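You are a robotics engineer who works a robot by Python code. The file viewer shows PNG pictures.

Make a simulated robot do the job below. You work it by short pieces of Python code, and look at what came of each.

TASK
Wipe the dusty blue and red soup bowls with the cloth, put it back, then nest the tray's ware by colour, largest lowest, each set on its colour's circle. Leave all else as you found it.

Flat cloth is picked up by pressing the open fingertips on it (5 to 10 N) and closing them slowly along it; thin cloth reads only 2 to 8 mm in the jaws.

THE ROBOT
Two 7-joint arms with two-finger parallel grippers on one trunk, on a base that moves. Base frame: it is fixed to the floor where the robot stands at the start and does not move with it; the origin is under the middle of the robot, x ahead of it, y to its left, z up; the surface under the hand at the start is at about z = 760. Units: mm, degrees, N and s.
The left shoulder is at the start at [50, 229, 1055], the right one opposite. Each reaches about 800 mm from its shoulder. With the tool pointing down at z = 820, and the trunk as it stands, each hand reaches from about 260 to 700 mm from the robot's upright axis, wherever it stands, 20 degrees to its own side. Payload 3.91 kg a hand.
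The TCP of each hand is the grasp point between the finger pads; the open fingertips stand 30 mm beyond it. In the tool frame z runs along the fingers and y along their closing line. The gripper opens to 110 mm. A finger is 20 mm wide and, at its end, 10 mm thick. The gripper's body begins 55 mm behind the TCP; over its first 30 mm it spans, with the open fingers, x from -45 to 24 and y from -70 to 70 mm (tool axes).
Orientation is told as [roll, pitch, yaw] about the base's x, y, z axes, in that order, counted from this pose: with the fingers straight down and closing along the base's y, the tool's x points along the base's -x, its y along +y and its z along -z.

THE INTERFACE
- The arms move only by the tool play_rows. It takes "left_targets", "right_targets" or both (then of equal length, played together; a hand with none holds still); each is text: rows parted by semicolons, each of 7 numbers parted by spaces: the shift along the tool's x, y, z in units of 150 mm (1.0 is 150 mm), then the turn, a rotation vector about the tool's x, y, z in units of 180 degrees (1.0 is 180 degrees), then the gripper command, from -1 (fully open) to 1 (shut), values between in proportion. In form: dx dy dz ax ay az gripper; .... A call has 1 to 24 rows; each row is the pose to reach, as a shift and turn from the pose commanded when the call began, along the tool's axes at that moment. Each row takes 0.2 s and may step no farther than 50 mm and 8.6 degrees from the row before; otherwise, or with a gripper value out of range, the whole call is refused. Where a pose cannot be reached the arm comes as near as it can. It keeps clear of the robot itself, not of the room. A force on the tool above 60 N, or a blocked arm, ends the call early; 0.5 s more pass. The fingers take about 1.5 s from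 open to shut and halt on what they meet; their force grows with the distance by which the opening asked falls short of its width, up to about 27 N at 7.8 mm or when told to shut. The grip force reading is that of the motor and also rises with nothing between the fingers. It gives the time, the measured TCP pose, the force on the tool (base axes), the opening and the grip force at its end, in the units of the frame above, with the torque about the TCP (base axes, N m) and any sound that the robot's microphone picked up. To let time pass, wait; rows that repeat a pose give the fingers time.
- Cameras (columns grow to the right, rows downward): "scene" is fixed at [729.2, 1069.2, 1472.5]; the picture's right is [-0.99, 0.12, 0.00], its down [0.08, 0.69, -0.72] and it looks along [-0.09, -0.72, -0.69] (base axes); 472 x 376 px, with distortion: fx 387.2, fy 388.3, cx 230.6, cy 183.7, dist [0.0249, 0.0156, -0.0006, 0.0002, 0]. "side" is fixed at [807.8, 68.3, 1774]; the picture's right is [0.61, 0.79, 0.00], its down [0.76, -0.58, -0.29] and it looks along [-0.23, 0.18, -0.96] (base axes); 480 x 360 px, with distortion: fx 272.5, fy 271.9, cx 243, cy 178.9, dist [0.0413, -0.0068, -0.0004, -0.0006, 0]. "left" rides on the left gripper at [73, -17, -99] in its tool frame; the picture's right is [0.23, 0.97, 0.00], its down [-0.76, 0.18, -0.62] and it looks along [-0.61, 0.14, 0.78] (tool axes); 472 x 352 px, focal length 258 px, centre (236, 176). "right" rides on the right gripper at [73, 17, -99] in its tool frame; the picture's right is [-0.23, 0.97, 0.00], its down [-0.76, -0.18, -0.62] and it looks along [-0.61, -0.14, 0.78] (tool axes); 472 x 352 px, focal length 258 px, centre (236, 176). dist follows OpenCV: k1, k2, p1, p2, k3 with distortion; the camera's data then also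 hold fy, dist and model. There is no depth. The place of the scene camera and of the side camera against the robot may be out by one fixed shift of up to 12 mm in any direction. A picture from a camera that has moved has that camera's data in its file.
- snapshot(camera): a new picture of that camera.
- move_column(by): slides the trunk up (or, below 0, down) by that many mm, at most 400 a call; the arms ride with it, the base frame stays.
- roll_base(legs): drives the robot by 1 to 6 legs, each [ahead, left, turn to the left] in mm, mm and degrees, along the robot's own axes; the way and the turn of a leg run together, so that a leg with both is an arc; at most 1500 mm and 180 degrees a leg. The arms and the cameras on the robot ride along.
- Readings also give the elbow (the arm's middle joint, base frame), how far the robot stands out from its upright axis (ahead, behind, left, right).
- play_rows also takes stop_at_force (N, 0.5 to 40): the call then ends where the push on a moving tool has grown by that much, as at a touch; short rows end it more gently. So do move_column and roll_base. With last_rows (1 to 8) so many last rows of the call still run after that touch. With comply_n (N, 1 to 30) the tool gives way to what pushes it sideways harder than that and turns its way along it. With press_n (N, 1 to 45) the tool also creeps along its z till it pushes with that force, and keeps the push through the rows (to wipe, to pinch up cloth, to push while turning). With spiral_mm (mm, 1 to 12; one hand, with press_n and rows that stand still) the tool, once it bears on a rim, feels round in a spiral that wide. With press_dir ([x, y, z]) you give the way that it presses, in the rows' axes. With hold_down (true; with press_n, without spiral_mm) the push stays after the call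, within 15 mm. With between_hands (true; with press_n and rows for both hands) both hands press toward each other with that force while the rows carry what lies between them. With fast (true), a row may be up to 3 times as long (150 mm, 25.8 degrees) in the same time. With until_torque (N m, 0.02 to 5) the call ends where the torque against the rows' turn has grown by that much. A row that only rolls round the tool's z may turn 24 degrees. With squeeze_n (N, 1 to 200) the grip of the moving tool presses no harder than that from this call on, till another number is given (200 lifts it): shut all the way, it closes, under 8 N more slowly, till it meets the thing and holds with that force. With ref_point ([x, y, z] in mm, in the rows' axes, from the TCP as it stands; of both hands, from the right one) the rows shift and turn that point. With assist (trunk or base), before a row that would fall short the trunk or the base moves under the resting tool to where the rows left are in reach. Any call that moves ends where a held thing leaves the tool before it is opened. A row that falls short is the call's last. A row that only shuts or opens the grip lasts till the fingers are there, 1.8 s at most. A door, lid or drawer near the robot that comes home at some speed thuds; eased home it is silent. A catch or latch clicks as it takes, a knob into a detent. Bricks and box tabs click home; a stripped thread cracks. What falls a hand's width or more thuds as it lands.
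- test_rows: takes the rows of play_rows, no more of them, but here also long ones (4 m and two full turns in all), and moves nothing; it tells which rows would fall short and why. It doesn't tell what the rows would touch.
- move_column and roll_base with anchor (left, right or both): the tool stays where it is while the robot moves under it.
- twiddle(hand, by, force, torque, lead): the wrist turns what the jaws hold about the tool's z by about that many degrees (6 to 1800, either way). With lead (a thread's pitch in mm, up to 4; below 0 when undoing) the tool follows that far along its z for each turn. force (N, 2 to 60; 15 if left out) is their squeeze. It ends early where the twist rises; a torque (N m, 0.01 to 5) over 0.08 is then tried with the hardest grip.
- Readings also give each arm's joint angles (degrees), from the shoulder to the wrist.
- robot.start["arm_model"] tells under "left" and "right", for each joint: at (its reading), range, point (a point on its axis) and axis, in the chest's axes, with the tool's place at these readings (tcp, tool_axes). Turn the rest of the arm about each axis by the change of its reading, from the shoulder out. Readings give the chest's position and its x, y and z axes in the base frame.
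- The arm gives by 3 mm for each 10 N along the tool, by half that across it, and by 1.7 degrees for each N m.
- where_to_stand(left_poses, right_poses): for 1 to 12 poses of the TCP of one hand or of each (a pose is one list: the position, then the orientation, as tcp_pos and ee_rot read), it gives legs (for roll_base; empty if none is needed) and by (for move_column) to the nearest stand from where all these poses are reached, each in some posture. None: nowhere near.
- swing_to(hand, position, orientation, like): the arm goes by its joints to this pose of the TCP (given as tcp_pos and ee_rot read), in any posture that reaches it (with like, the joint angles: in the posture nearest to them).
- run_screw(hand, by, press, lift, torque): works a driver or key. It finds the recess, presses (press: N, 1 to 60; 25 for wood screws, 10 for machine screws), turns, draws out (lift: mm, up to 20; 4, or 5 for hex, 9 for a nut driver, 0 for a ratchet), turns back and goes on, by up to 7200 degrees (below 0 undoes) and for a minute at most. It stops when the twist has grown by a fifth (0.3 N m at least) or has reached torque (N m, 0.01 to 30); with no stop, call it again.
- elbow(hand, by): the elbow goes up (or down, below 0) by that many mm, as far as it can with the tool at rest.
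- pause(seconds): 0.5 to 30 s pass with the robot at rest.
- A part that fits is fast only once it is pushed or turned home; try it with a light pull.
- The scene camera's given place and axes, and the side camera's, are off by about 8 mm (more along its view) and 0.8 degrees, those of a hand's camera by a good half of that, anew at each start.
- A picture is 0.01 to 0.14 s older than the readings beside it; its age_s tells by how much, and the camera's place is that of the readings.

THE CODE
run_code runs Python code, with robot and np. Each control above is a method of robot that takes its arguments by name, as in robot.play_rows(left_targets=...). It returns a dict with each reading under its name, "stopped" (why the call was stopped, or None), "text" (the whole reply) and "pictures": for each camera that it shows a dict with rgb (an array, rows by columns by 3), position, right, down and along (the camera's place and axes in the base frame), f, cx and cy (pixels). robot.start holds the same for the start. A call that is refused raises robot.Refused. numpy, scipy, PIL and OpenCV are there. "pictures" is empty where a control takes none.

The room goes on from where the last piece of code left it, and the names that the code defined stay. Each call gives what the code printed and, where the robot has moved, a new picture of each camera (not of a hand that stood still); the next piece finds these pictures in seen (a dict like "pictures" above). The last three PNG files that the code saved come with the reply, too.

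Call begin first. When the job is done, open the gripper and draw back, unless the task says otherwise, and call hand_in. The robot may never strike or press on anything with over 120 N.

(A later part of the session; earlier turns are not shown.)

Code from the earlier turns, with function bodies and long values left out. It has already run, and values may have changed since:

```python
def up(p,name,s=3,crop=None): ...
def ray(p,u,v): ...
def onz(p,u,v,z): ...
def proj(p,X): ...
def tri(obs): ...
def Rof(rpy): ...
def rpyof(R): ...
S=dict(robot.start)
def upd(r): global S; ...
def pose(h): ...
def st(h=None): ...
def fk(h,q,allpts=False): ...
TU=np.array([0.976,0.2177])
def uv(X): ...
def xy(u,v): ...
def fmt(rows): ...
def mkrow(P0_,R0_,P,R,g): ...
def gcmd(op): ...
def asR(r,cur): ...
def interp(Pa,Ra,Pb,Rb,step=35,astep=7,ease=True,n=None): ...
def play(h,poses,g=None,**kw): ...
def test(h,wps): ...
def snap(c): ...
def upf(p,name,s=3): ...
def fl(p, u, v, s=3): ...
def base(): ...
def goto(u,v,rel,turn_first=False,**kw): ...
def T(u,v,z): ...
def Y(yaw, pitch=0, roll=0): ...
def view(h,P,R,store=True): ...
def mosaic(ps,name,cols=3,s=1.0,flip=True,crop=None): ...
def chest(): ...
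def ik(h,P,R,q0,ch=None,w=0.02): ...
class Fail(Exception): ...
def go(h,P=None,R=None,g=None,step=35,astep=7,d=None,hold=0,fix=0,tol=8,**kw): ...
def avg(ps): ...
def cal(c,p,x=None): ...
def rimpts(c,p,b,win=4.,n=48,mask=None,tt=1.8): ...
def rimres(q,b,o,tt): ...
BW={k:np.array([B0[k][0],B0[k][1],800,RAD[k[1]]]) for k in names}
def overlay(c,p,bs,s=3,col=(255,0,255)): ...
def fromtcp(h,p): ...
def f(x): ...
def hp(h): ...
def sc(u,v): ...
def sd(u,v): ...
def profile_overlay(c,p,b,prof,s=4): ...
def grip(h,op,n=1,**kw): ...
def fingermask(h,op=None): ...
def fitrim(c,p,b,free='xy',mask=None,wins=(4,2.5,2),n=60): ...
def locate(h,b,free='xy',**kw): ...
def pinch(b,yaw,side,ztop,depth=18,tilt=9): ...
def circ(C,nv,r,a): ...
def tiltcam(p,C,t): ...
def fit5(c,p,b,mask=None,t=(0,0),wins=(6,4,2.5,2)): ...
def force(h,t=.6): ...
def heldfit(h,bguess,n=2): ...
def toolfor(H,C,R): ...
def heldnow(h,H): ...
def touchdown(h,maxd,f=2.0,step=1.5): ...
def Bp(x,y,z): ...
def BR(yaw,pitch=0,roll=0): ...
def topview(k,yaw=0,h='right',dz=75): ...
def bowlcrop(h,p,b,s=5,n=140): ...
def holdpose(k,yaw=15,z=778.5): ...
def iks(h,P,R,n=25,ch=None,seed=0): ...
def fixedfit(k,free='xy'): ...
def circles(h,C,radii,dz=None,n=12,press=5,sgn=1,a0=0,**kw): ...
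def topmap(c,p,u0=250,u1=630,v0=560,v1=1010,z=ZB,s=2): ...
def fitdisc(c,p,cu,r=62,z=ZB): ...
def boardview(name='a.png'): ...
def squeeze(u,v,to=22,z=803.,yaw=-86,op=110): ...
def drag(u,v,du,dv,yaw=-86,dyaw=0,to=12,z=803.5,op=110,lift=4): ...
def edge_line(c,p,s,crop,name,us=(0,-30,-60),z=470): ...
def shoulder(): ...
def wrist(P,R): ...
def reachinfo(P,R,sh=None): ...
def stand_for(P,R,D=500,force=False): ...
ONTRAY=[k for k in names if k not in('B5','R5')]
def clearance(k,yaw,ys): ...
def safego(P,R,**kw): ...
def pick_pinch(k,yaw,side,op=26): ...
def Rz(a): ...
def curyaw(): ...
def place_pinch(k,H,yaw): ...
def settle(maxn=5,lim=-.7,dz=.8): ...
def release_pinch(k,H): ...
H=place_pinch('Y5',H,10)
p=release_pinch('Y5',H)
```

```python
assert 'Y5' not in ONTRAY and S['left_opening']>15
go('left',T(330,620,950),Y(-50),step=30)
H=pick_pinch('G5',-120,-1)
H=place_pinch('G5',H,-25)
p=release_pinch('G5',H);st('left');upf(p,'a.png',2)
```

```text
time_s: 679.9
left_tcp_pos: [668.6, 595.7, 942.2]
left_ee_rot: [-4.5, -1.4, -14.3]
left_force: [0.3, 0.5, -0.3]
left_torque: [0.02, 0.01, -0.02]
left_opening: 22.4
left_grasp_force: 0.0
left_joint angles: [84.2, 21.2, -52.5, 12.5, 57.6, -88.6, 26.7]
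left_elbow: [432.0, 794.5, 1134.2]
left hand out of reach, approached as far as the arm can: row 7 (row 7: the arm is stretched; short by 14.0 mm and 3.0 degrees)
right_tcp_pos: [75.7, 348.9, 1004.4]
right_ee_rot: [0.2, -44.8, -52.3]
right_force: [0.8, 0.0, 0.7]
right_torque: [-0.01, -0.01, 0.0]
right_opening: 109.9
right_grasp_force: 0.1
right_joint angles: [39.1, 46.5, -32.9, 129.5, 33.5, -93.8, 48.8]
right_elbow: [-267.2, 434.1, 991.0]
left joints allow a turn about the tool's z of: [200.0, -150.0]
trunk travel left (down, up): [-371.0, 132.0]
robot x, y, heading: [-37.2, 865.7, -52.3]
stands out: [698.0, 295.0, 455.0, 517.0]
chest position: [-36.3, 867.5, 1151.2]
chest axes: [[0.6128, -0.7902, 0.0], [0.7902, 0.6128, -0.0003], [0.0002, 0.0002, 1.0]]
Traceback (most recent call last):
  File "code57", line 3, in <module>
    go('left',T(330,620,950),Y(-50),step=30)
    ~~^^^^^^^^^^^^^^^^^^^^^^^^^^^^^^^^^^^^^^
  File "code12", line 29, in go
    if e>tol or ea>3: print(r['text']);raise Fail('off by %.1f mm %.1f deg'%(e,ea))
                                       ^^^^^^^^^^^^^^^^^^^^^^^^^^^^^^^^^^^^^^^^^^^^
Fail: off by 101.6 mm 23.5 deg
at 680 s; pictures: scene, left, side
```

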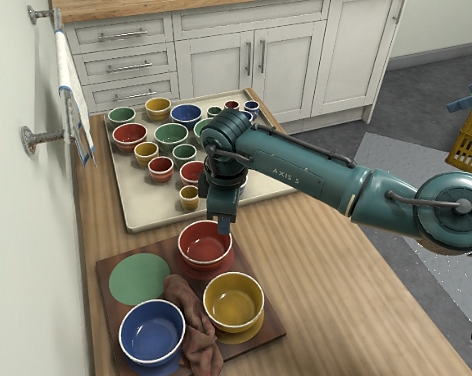

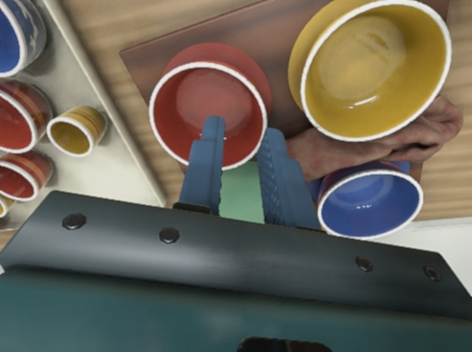

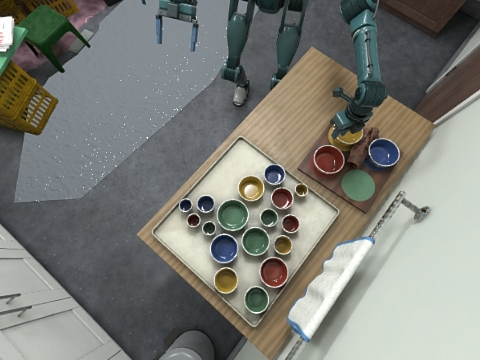

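```python
def home(yaw=-50): go('left',Bp(450,430,945),Y(yaw),step=30)
home(-70)
H=pick_pinch('G5',-120,-1)
H=place_pinch('G5',H,-25)
p=release_pinch('G5',H);st('left');upf(p,'a.png',2)
```

```text
base uv [-297.05  728.84] rel -65.4 None
reach [515.1 496.7   1. ]
G5 (array([655.59, 146.51, 811.77,  54.28]), 47, 0.2) [655.78 147.34 811.77  54.28]
op 4.9 27.3
held [653.8  148.1  921.9    0.04   0.98] 45 0.07
held [845.1  589.25 914.9    0.26   0.37] 44 0.08
[-0.6 -0.2 -1.7]
STOP stopped in row 4 (left hand): the force on the tool changed by as much as was asked; the commanded pose now lies on the row's line, as far along as the tool got
down [508.77 681.82] 821.7095584917229 [-0.8 -0.2 -2.5] [-0.09, 0.06, 0.01]
settled [508.84 681.7 ] 821.4095584917229 [-0.3  0.  -0.4]
G5 stands [510.04 681.99] [821.79   0.31   0.08] 56 0.07
left [829.4 531.4 929.4] [ 12.1  -0.2 -12. ] F [ 0.7  0.5 -0.9] T [0.01, 0.02, -0.01] op 21.6 gf 0.0 q [61.7, 66.7, -47.9, 51.3, 60.1, -99.2, 18.7] el [559.7, 635.6, 1095.2]
t 714.2 base [48.2, 465.9, -52.4] chest [49.1, 465.1, 1145.9] out [509.0, 295.0, 709.0, 517.0] stopped None
at 714 s; pictures: scene, right, left, side, a.png
```

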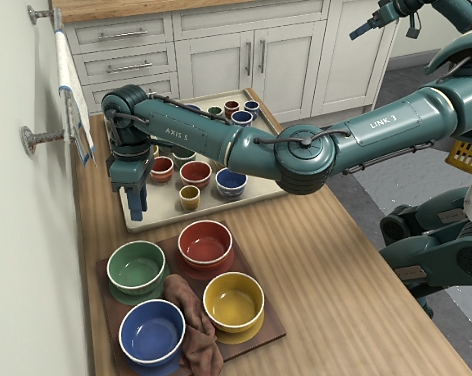

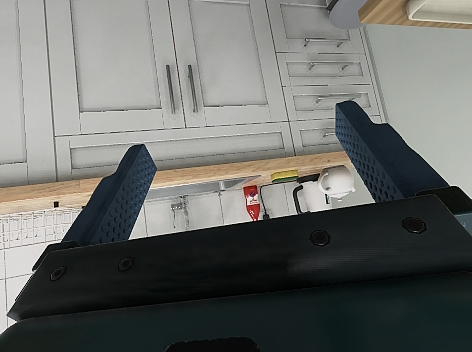

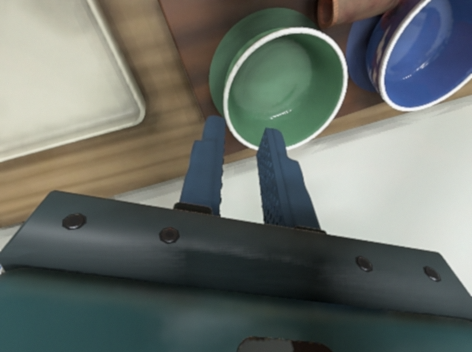

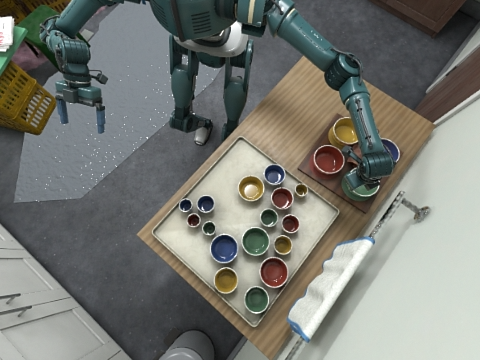

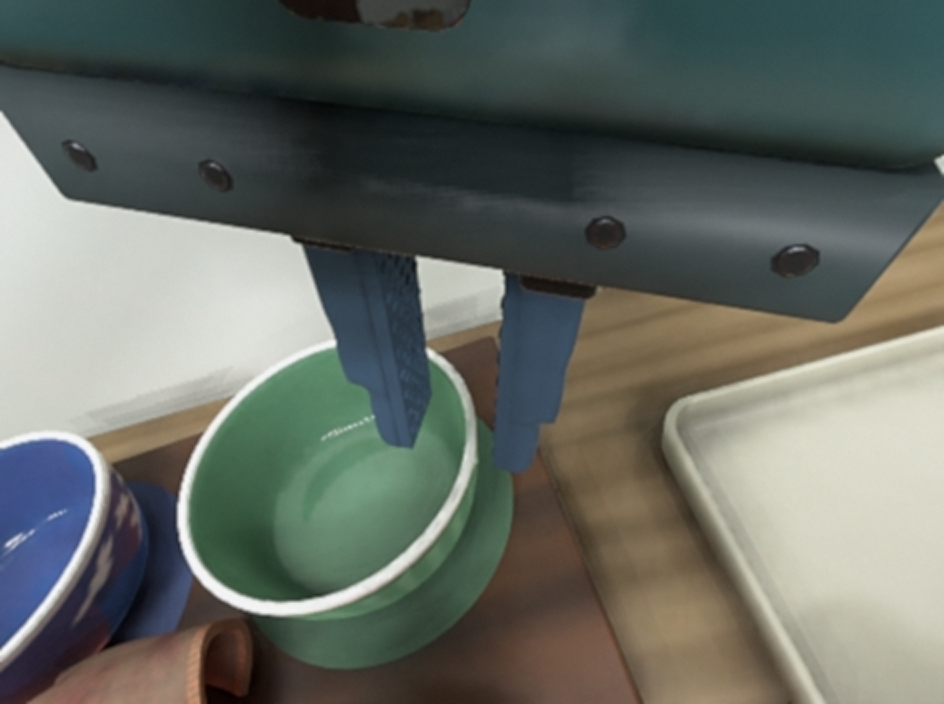

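```python
def best_yaw(k,gap=4,pref=-45,lo=-125,hi=35):
    r=BW[k][3]+1.8+gap;sc_=[]
    for yw in range(lo,hi+1,5):
        c=clearance(k,yw,[(r,r+11),(-r-11,-r)]);sc_.append((min(c,12)-.02*abs(yw-pref),yw,c))
    s=max(sc_);return s[1],round(s[2],1)
print({k:best_yaw(k) for k in ONTRAY})
def pick_outer(k,yaw=None,depth=8,gap=4,sq=200):
    b=BW[k]
    if yaw is None:
        yaw,c=best_yaw(k,gap);print('yaw',yaw,'clear',c)
        if c<3: raise Fail('no room')
    R=Y(yaw);P=np.array([b[0],b[1],b[2]+1.8-depth+30]);op=2*(b[3]+1.8+gap)
    stand_for(P,R)
    safego(P+[0,0,95],R,g=gcmd(op),step=35);go('left',P+[0,0,32],R,hold=2,step=20,fix=1)
    r,p=locate('left',b,'xyz');print(k,r,b)
    if r[0] is None or np.linalg.norm(r[0]-b)>5: raise Fail('bowl not where expected')
    BW[k]=b=(r[0]*2+b)/3
    P=np.array([b[0],b[1],b[2]+1.8-depth+30])
    go('left',P+[0,0,12],R,step=10);go('left',P,R,step=5,stop_at_force=3)
    if S['stopped']: raise Fail('touched')
    grip('left',0,3,squeeze_n=sq);print('op',S['left_opening'],S['left_grasp_force'],S['left_force'])
    if abs(S['left_opening']-2*(b[3]+1.8))>6: raise Fail('odd opening')
    go('left',d=[0,0,20],step=7);go('left',d=[0,0,75],step=20,hold=2)
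    if k in ONTRAY: ONTRAY.remove(k)
    H=heldfit('left',b+[0,0,95,0]);print('H',H,'op',S['left_opening'])
    return H
home(-40)
H=pick_outer('Y4');st('left');upf(hp('left'),'a.png',2)
```

```text
{'B4': (0, np.float64(13.5)), 'R4': (-45, np.float64(26.7)), 'G4': (-85, np.float64(6.5)), 'Y4': (-55, np.float64(13.2)), 'B3': (-60, np.float64(12.5)), 'R3': (-65, np.float64(14.2)), 'G3': (-45, np.float64(19.5)), 'Y3': (-45, np.float64(28.0)), 'B2': (-90, np.float64(15.5)), 'R2': (-25, np.float64(10.4)), 'G2': (-110, np.float64(12.5)), 'Y2': (-105, np.float64(13.0)), 'B1': (5, np.float64(13.2)), 'R1': (-35, np.float64(7.3)), 'G1': (-25, np.float64(13.9)), 'Y1': (-80, np.float64(12.5))}
yaw -55 clear 13.2
Y4 (array([618.8 , 258.75, 812.26,  46.27]), 60, 0.11) [618.35 258.85 811.77  46.27]
op 94.9 26.6 [0.2, 0.0, -0.8]
held [619.6  258.85 908.59  -0.17   0.21] 58 0.08
H (array([-0.  ,  0.43, 24.11]), array([ 0.,  0., -1.])) op 94.9
left [619.4 258.5 932.7] [ -0.1   0.2 -42.2] F [ 0.7 -0.5 -1.8] T [-0.02, 0.0, 0.02] op 94.9 gf 27.4 q [61.5, 48.4, -51.0, 86.1, 70.0, -104.7, 38.9] el [557.0, 542.0, 1053.7]
t 726.9 base [48.2, 465.9, -52.4] chest [49.2, 464.6, 1147.1] out [559.0, 295.0, 523.0, 517.0] stopped None
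at 727 s; pictures: scene, left, side, a.png
```

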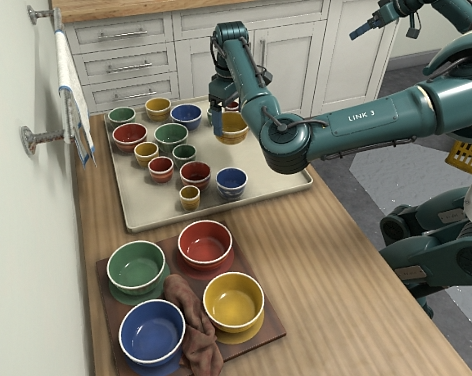

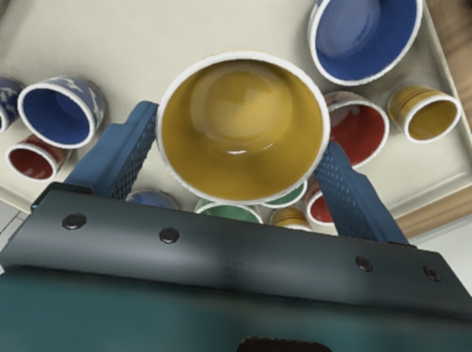

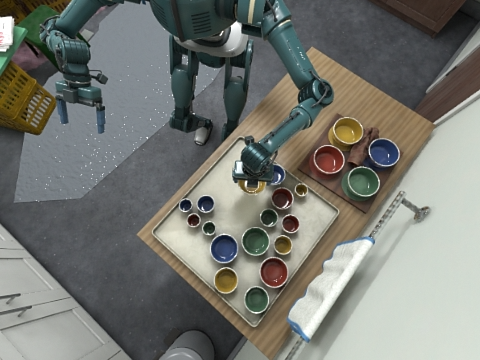

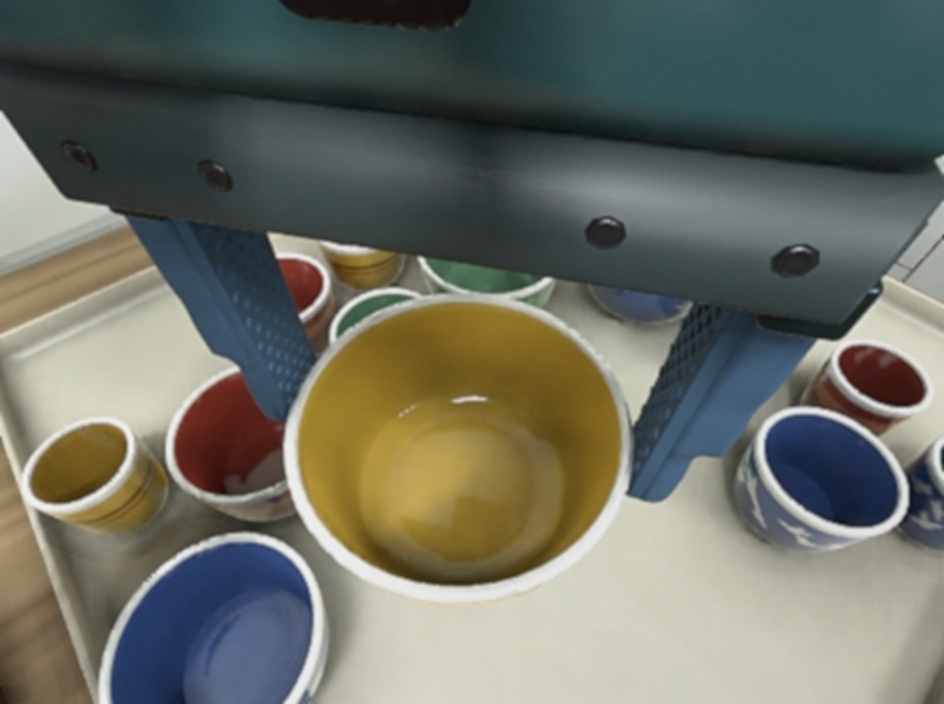

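```python
def place_outer(k,H,yaw=None):
    below=BW[k[0]+str(int(k[1])+1)];r=BW[k][3]
    yaw=float(np.clip(curyaw(),-70,10)) if yaw is None else yaw
    Rg=Rz(yaw-curyaw())@pose('left')[1]
    def C(z): return np.array([below[0],below[1],z])
    zc=max(below[2]+75,heldnow('left',H)[2],905)
    if zc-heldnow('left',H)[2]>3: go('left',d=[0,0,zc-heldnow('left',H)[2]],step=20)
    stand_for(*toolfor(H,C(below[2]+8),Rg))
    P1,R1=toolfor(H,C(zc),Rg)
    if uv(P1)[0]>440:
        u,v=uv(P1);Pm=T(425,v,P1[2])
        if uv(pose('left')[0])[1]<v-20: safego(Pm,R1,step=28,astep=6)
    safego(P1,R1,step=25,astep=6,hold=1)
    H2=heldfit('left',[*heldnow('left',H),r])
    if np.linalg.norm(H2[0]-H[0])>3: raise Fail('slipped')
    H=((H[0]+H2[0])/2,H2[1])
    go('left',*toolfor(H,C(below[2]+60),Rg),step=15,fix=1)
    go('left',*toolfor(H,C(below[2]+16),Rg),step=5,stop_at_force=3)
    if S['stopped']: raise Fail('early touch')
    c=heldnow('left',H);e=below[:2]-c[:2]
    if np.linalg.norm(e)>1: go('left',d=[e[0]*.7,e[1]*.7,0])
    touchdown('left',16,f=2.2,step=1.2)
    f=force('left');c=heldnow('left',H);print('down: off',c[:2]-below[:2],'rise',round(c[2]-below[2],1),'tips over rim',round(pose('left')[0][2]-30-below[2]-1.8,1),f)
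    return H
def release_outer(k,H):
    below=BW[k[0]+str(int(k[1])+1)];r=BW[k][3];c=heldnow('left',H)
    grip('left',2*(r+1.8)+7,3);go('left',d=[0,0,12],step=5);go('left',d=[0,0,28],step=12,hold=2)
    p=hp('left');x,n,e=fit5('left',p,[c[0],c[1],c[2]-1.5,r],fingermask('left'),wins=(3.5,3,2.5,2))
    if x is None: raise Fail('no fit')
    print(k,'stands',uv(x),'off',x[:2]-below[:2],'rise',round(x[2]-below[2],1),'tilt',x[3:],n,e)
    BW[k]=np.r_[x[:3],r];go('left',d=[0,0,45],step=25);return p
H=place_outer('Y4',H);upf(hp('left'),'a.png',2);st('left')
```

```text
base uv [-300.62 1023.79] rel -65.0 None
reach [509.2 498.5  33.3]
held [665.75 691.56 909.5    0.02  -0.16] 57 0.07
STOP stopped in row 7 (left hand): the force on the tool changed by as much as was asked; the commanded pose now lies on the row's line, as far along as the tool got
down: off [ 1.22 -1.28] rise 10.9 tips over rim 2.9 [ 0.4  0.2 -0.3]
left [667.2 691.1 855.1] [  0.3   0.  -42. ] F [ 0.4  0.2 -0.3] T [-0.07, 0.03, 0.01] op 94.9 gf 26.8 q [49.3, 65.1, -49.7, 74.8, 73.7, -88.2, 14.3] el [482.9, 932.0, 1061.1]
t 738.0 base [-17.5, 753.3, -52.4] chest [-17.4, 754.2, 1145.1] out [515.0, 295.0, 568.0, 517.0] stopped None
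at 738 s; pictures: scene, right, left, side, a.png
```

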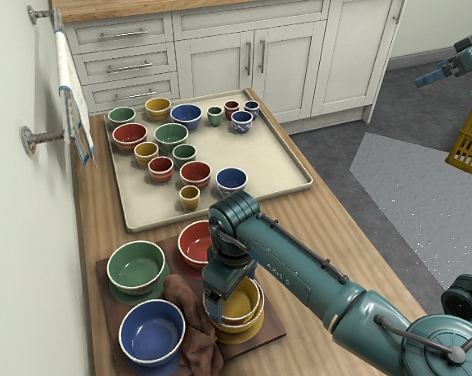

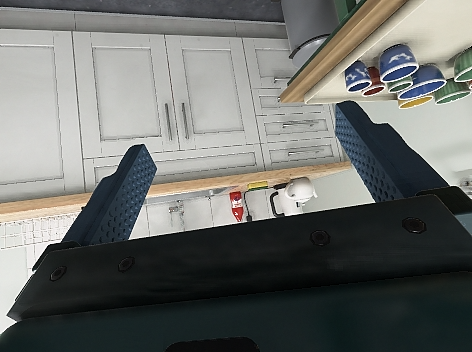

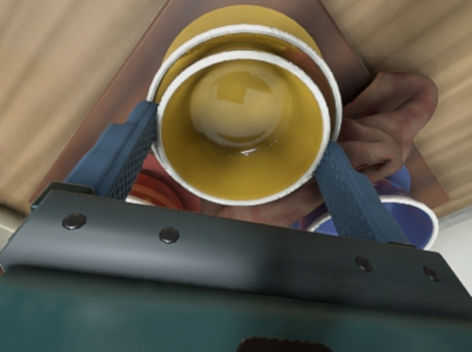

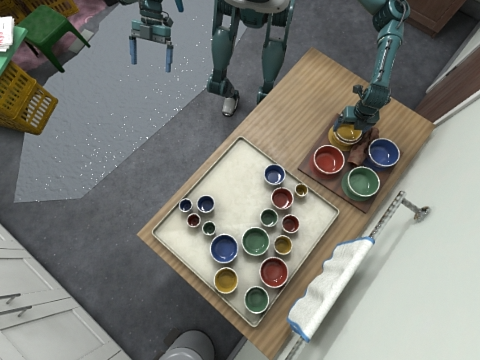

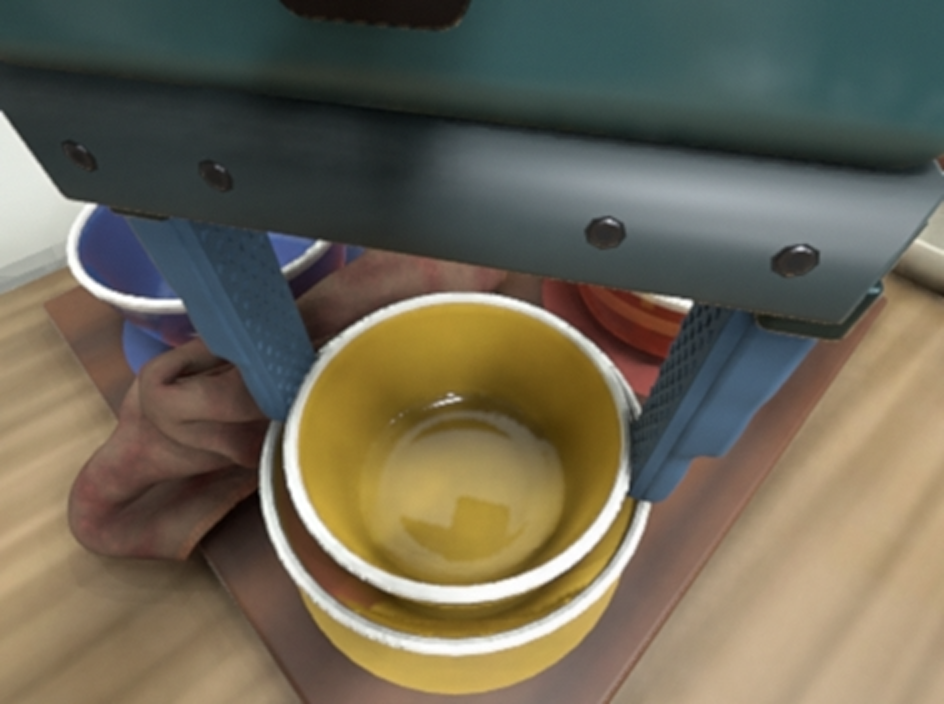

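```python
p=release_outer('Y4',H);up(overlay('left',p,[BW['Y4'],BW['Y5']],3)[::-1,::-1],'a.png',1)
```

```text
Y4 stands [353.81 815.73] off [ 0.4  -0.42] rise 8.3 tilt [-0.27  0.69] 72 0.06
at 742 s; pictures: scene, left, side, a.png
```

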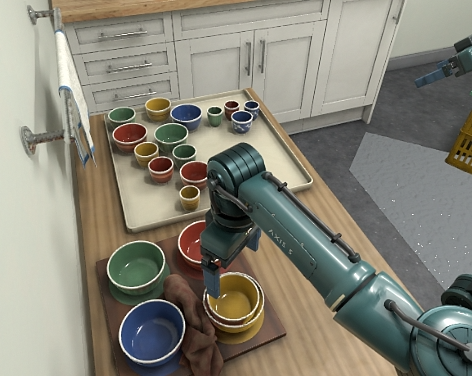

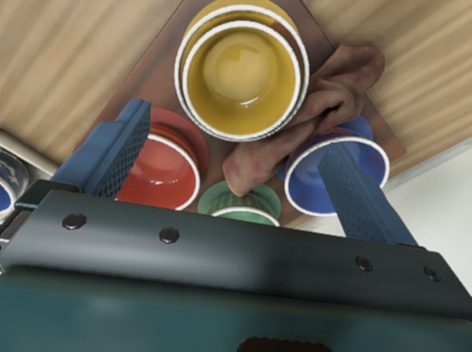

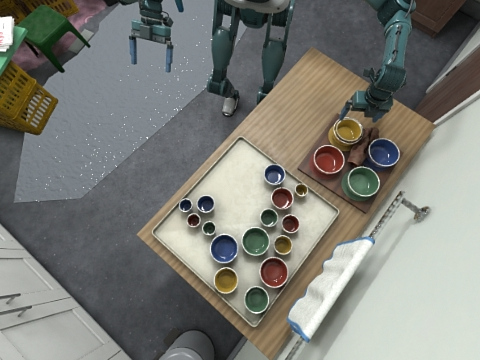

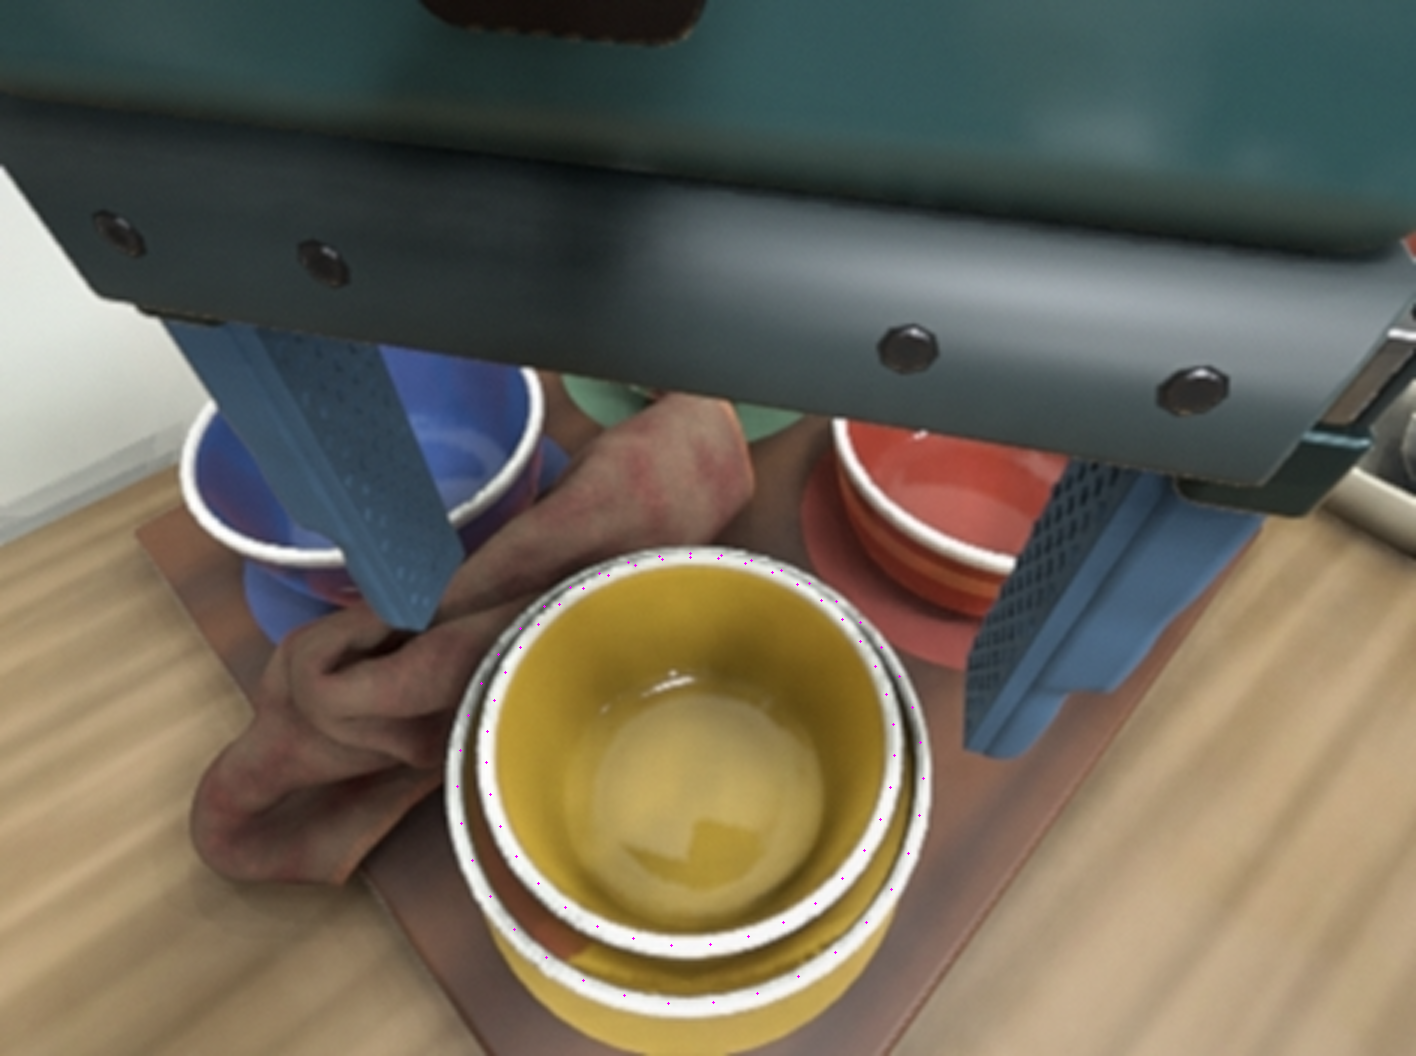

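```python
import inspect
_place=place_outer
def transfer(k,yaw=None,pyaw=None):
    if yaw is None:
        yaw,c=best_yaw(k,pref=-20 if uv(BW[k])[0]>400 else -45);print(k,'yaw',yaw,'clear',c)
        if c<4: raise Fail('no room')
    Pc=pose('left')[0]
    if Pc[2]<945: go('left',d=[0,0,950-Pc[2]],step=25)
    if uv(Pc)[0]>440: go('left',T(420,uv(Pc)[1],950),step=28)
    home(float(np.clip(yaw,-90,0)))
    H=pick_outer(k,yaw)
    go('left',d=[0,0,932-heldnow('left',H)[2]],step=20)
    u=uv(pose('left')[0])[0]
    if u>400 or u<180: 
        if u>400: go('left',d=[*(TU*(400-u)),0],step=20)
        go('left',Bp(450,430,pose('left')[0][2]),step=25)
    H=place_outer(k,H,pyaw)
    f=settle(3,-.9,.6)
    p=release_outer(k,H);print(S['left_joint angles']);return p
p=transfer('B4');upf(p,'a.png',2)
```

```text
B4 yaw 0 clear 13.5
base uv [-304.41  493.71] rel -64.1 None
reach [519.6 505.5  17.6]
B4 (array([729.49,  56.08, 812.44,  46.27]), 60, 0.14) [729.31  54.81 811.77  46.27]
op 92.4 27.1 [0.5, 0.7, -0.4]
held [730.41  56.94 909.15  -0.13   0.19] 57 0.09
H (array([-0.64,  0.51, 22.15]), array([-0.,  0., -1.])) op 92.4
base uv [-287.9  802. ] rel -64.0 None
reach [581.  571.5  60.8]
held [814.71 735.32 931.96  -0.26  -0.12] 56 0.1
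STOP stopped in row 6 (left hand): the force on the tool changed by as much as was asked; the commanded pose now lies on the row's line, as far along as the tool got
down: off [-1.53  0.62] rise 12.9 tips over rim 2.8 [-0.7  1.5  0.8]
B4 stands [506.69 825.02] off [ 0.42 -0.79] rise 8.1 tilt [-0.43  0.51] 72 0.05
[42.6, 82.1, -33.7, 48.9, 79.3, -93.2, 27.8]
at 782 s; pictures: scene, right, left, side, a.png
```

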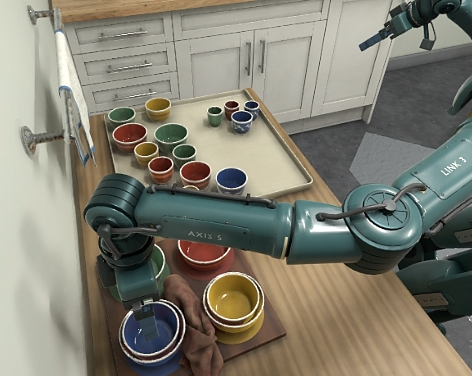

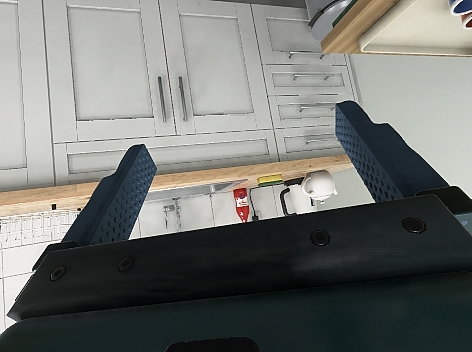

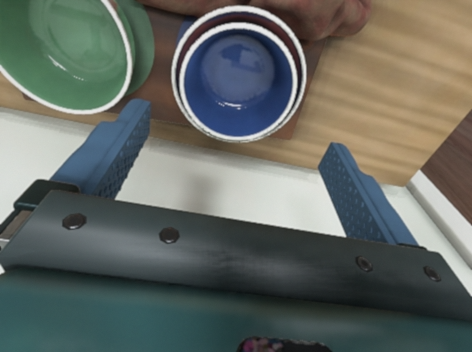

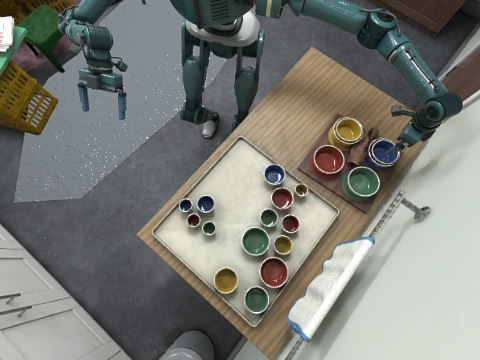

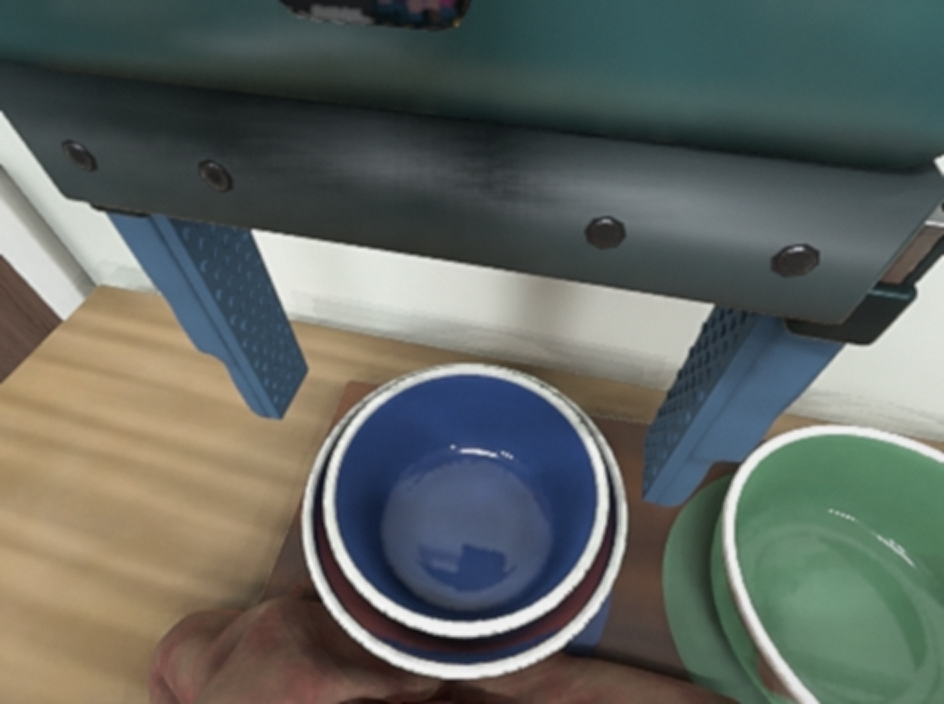

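```python
pick_outer.__defaults__=(None,7.2,4,200)
pa=transfer('R4');pb=transfer('G4');mosaic([pa,pb],'a.png',2,1.8)
```

```text
R4 yaw -35 clear 16.2
base uv [-308.98  276.19] rel -64.6 None
reach [556.2 543.2  54.1]
R4 (array([892.32, 140.8 , 812.75,  46.27]), 60, 0.14) [891.38 140.15 811.77  46.27]
op 94.6 26.7 [0.7, -0.3, 0.4]
held [891.67 140.1  908.08  -0.31   0.46] 58 0.12
H (array([ 0.01,  0.23, 25.72]), array([-0.  ,  0.01, -1.  ])) op 94.6
base uv [-296.91  866.82] rel -64.8 None
reach [512.  501.9  35.1]
held [708.61 557.17 931.58  -0.06  -0.26] 58 0.06
STOP stopped in row 10 (left hand): the force on the tool changed by as much as was asked; the commanded pose now lies on the row's line, as far along as the tool got
down: off [ 1.11 -2.23] rise 8.5 tips over rim 2.1 [-0.1 -0.6 -0.2]
R4 stands [366.04 671.05] off [ 1.01 -2.06] rise 8.1 tilt [-0.18  0.41] 72 0.07
[50.8, 65.8, -36.1, 76.9, 70.7, -103.0, 31.5]
G4 yaw -25 clear 11.7
base uv [-300.63  489.07] rel -63.8 None
reach [511.1 497.1  30.2]
G4 (array([776.92, 154.68, 812.7 ,  46.27]), 60, 0.13) [775.96 154.5  811.77  46.27]
op 94.4 27.3 [0.2, 0.7, 0.4]
held [775.57 155.73 907.59  -0.04   0.34] 58 0.08
H (array([-0.09,  0.6 , 23.6 ]), array([-0.01, -0.  , -1.  ])) op 94.4
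base uv [-296.94  663.65] rel -64.4 None
reach [588.  579.2  60.8]
held [848.08 595.56 930.25  -0.67   0.39] 58 0.09
STOP stopped in row 8 (left hand): the force on the tool changed by as much as was asked; the commanded pose now lies on the row's line, as far along as the tool got
down: off [ 1.03 -0.96] rise 9.8 tips over rim 1.1 [-1.  -0.6  1. ]
G4 stands [511.75 682.13] off [1.64 0.51] rise 7.5 tilt [-0.25  0.5 ] 72 0.07
[40.7, 77.0, -21.0, 45.6, 68.1, -96.3, 0.4]
at 863 s; pictures: scene, right, left, side, a.png
```

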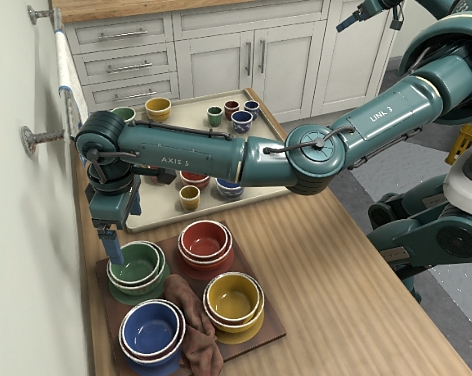

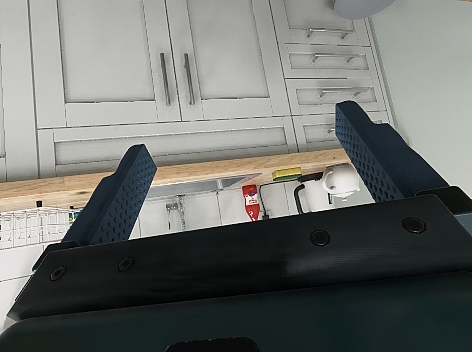

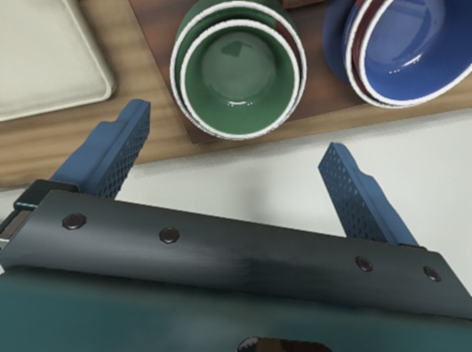

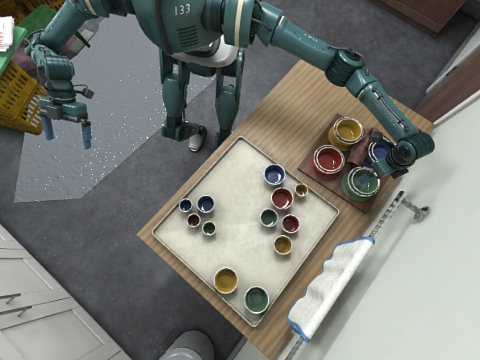

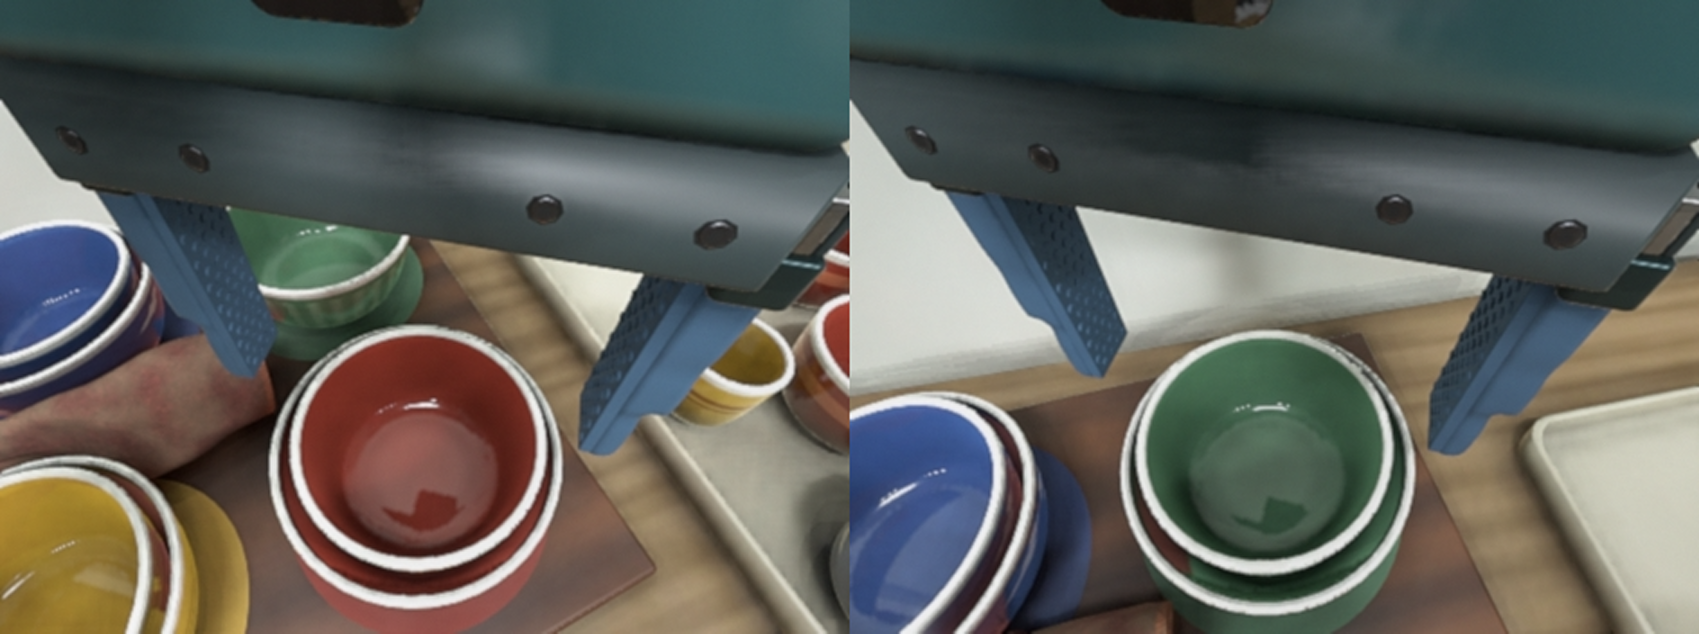

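```python
pick_outer.__defaults__=(None,7.6,4,200)
pa=transfer('B3');pb=transfer('R3');mosaic([pa,pb],'a.png',2,1.8);st('left')
```

```text
B3 yaw -45 clear 43.2
B3 (array([629.45, 360.13, 813.27,  38.24]), 60, 0.13) [629.23 360.05 811.77  38.24]
op 77.6 26.8 [0.6, -0.6, -1.0]
held [628.73 360.6  909.51  -0.58   0.45] 51 0.08
H (array([ 2.3 , -0.09, 22.69]), array([ 0.  ,  0.01, -1.  ])) op 76.7
base uv [-293.67  801.85] rel -64.4 None
reach [583.5 575.8  61. ]
held [812.91 732.86 930.2   -0.1   -0.36] 55 0.11
STOP stopped in row 9 (left hand): the force on the tool changed by as much as was asked; the commanded pose now lies on the row's line, as far along as the tool got
down: off [-0.4   0.41] rise 10.0 tips over rim 1.2 [-0.1  0.4  0.4]
B3 stands [506.47 824.49] off [-0.1  -0.57] rise 7.3 tilt [-0.43  0.56] 72 0.06
[40.6, 79.1, -23.2, 47.1, 70.8, -97.4, -18.8]
R3 yaw -65 clear 14.3
R3 (array([715.95, 324.49, 812.47,  38.24]), 60, 0.08) [715.97 324.31 811.77  38.24]
op 78.2 26.7 [0.0, -0.2, -0.2]
held [715.96 323.23 907.23  -0.28   0.52] 54 0.11
H (array([ 0.67, -0.25, 22.47]), array([-0.  ,  0.01, -1.  ])) op 78.2
held [712.8  552.7  934.29  -0.51   0.75] 54 0.1
STOP stopped in row 7 (left hand): the force on the tool changed by as much as was asked; the commanded pose now lies on the row's line, as far along as the tool got
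down: off [-0.61 -1.55] rise 10.2 tips over rim 0.9 [ 0.5 -0.1 -0.9]
R3 stands [365.04 671.06] off [-0.97 -0.21] rise 7.0 tilt [-0.05  0.41] 72 0.07
[40.8, 79.7, -33.8, 87.5, 80.9, -97.0, 2.3]
left [707.5 552.9 947. ] [  0.9   0.  -52.7] F [-0.7 -0.6 -0.3] T [-0.01, 0.02, -0.04] op 87.6 gf 0.0 q [40.8, 79.7, -33.8, 87.5, 80.9, -97.0, 2.3] el [519.5, 781.2, 1102.3]
t 931.8 base [36.7, 537.8, -51.4] chest [35.8, 536.5, 1144.0] out [509.0, 295.0, 597.0, 517.0] stopped None
at 932 s; pictures: scene, right, left, side, a.png
```

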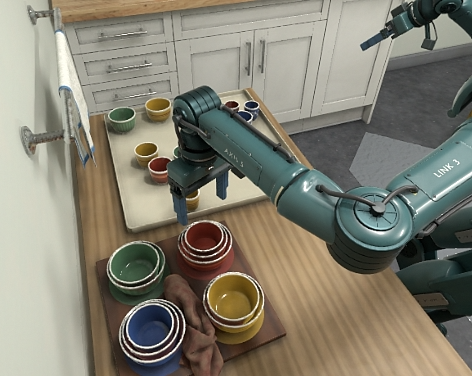

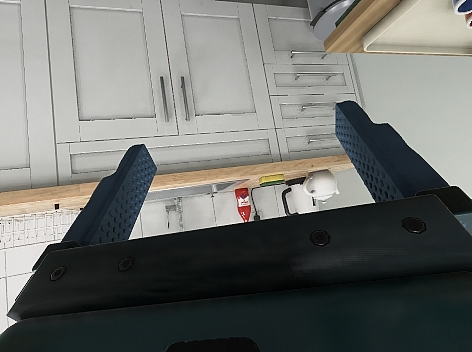

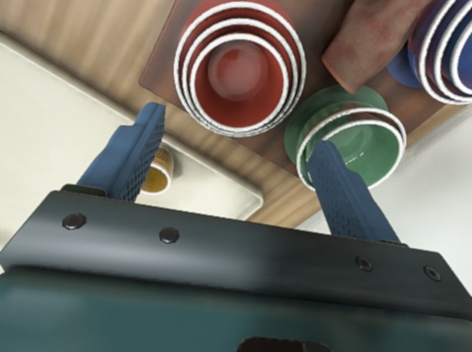

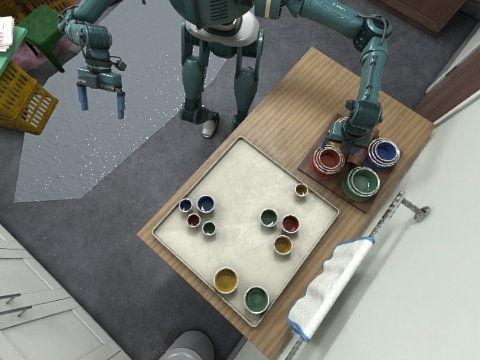

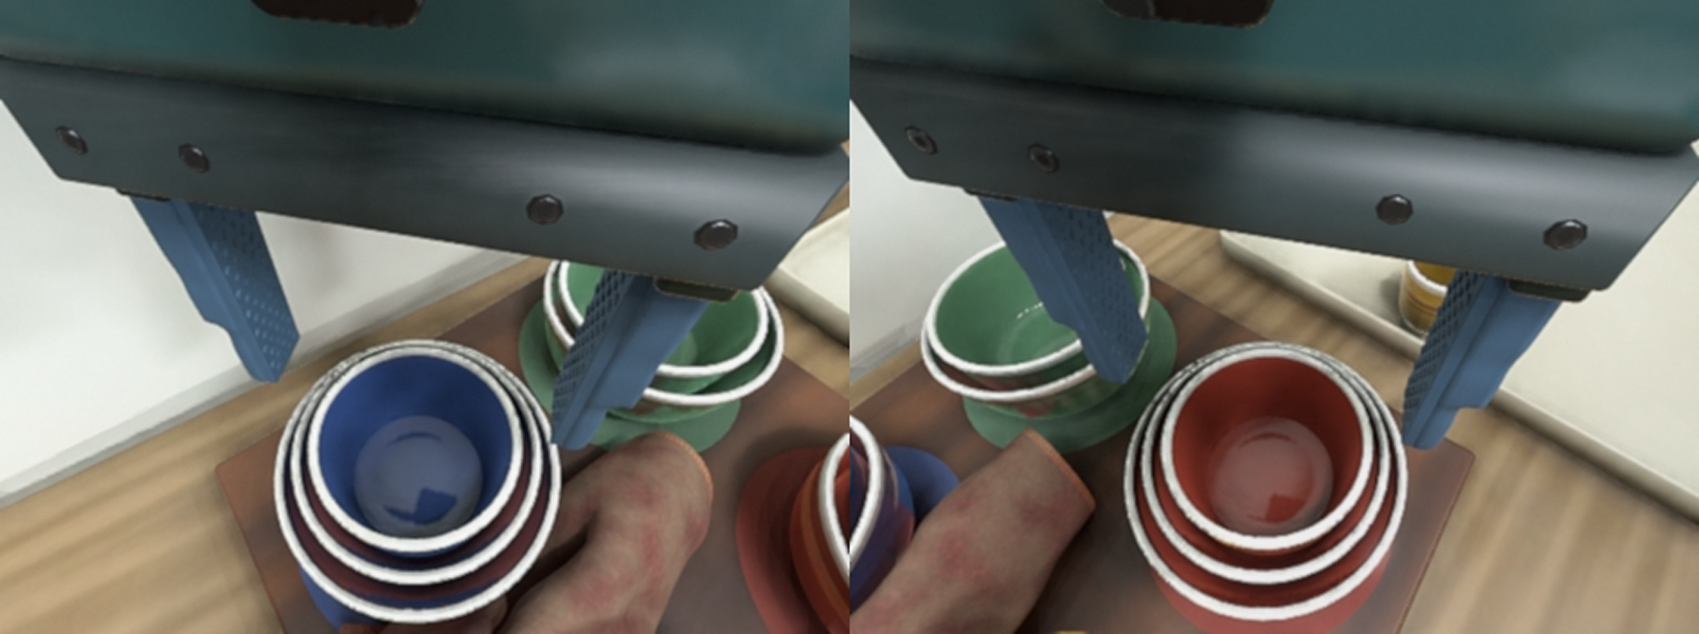

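```python
def home(yaw=-50):
    go('left',Bp(450,430,950),Y(yaw),step=30)
    if S['left_joint angles'][0]<55:
        upd(robot.elbow(hand='left',by=45));print('elbow',S['left_joint angles'])
pa=transfer('Y3');pb=transfer('G3');mosaic([pa,pb],'a.png',2,1.8);st('left')
```

```text
Y3 yaw -45 clear 28.0
elbow [68.7, 71.4, -63.0, 93.1, 83.5, -97.1, 38.9]
base uv [-296.54  312.65] rel -63.7 None
reach [504.4 491.1  31.9]
Y3 (array([815.31,   0.96, 813.32,  38.24]), 60, 0.12) [814.65  -0.53 811.77  38.24]
op 77.9 26.7 [-1.0, 0.0, -1.0]
held [815.25   0.93 909.01  -0.3    0.39] 54 0.17
H (array([-1.49, -0.29, 22.59]), array([-0.  ,  0.01, -1.  ])) op 77.9
base uv [-307.4  1020.48] rel -63.5 None
reach [511.3 502.7  31.8]
held [665.36 693.35 933.51   0.    -0.35] 55 0.08
STOP stopped in row 7 (left hand): the force on the tool changed by as much as was asked; the commanded pose now lies on the row's line, as far along as the tool got
down: off [ 0.3  -0.11] rise 10.9 tips over rim 1.5 [ 0.1 -0.7  0.2]
Y3 stands [353.42 814.86] off [-0.18 -0.93] rise 7.4 tilt [-0.18  0.61] 72 0.05
[67.7, 66.7, -58.9, 76.7, 78.5, -98.2, 25.4]
G3 yaw -20 clear 99
base uv [-300.11  164.38] rel -64.2 None
reach [556.4 543.9  54.5]
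G3 (array([921.15,  44.01, 813.45,  38.24]), 60, 0.13) [921.06  42.93 811.77  38.24]
op 77.7 26.7 [-0.4, -0.2, 0.6]
held [920.93  44.4  909.34  -0.11   0.64] 54 0.08
H (array([ 0.48,  0.53, 24.26]), array([-0.01, -0.  , -1.  ])) op 77.7
base uv [-303.88  662.84] rel -64.8 None
reach [593.8 587.   61.3]
held [848.81 593.87 931.99  -0.32   0.06] 56 0.1
STOP stopped in row 9 (left hand): the force on the tool changed by as much as was asked; the commanded pose now lies on the row's line, as far along as the tool got
down: off [-0.17 -0.56] rise 9.1 tips over rim 1.3 [ 0.7 -0.5 -0.5]
G3 stands [510.68 682.84] off [-1.19  0.46] rise 6.9 tilt [-0.04  0.63] 72 0.05
[61.0, 78.3, -46.5, 39.2, 74.3, -94.4, 2.5]
left [850.2 596.2 947. ] [ 0.5 -0.7 -7.4] F [ 1.4 -0.7 -0.4] T [-0.01, -0.04, -0.05] op 87.5 gf 0.0 q [61.0, 78.3, -46.5, 39.2, 74.3, -94.4, 2.5] el [550.2, 627.0, 1116.4]
t 1009.9 base [58.0, 400.2, -52.2] chest [56.7, 402.2, 1140.9] out [509.0, 295.0, 802.0, 516.0] stopped None
at 1010 s; pictures: scene, right, left, side, a.png
```

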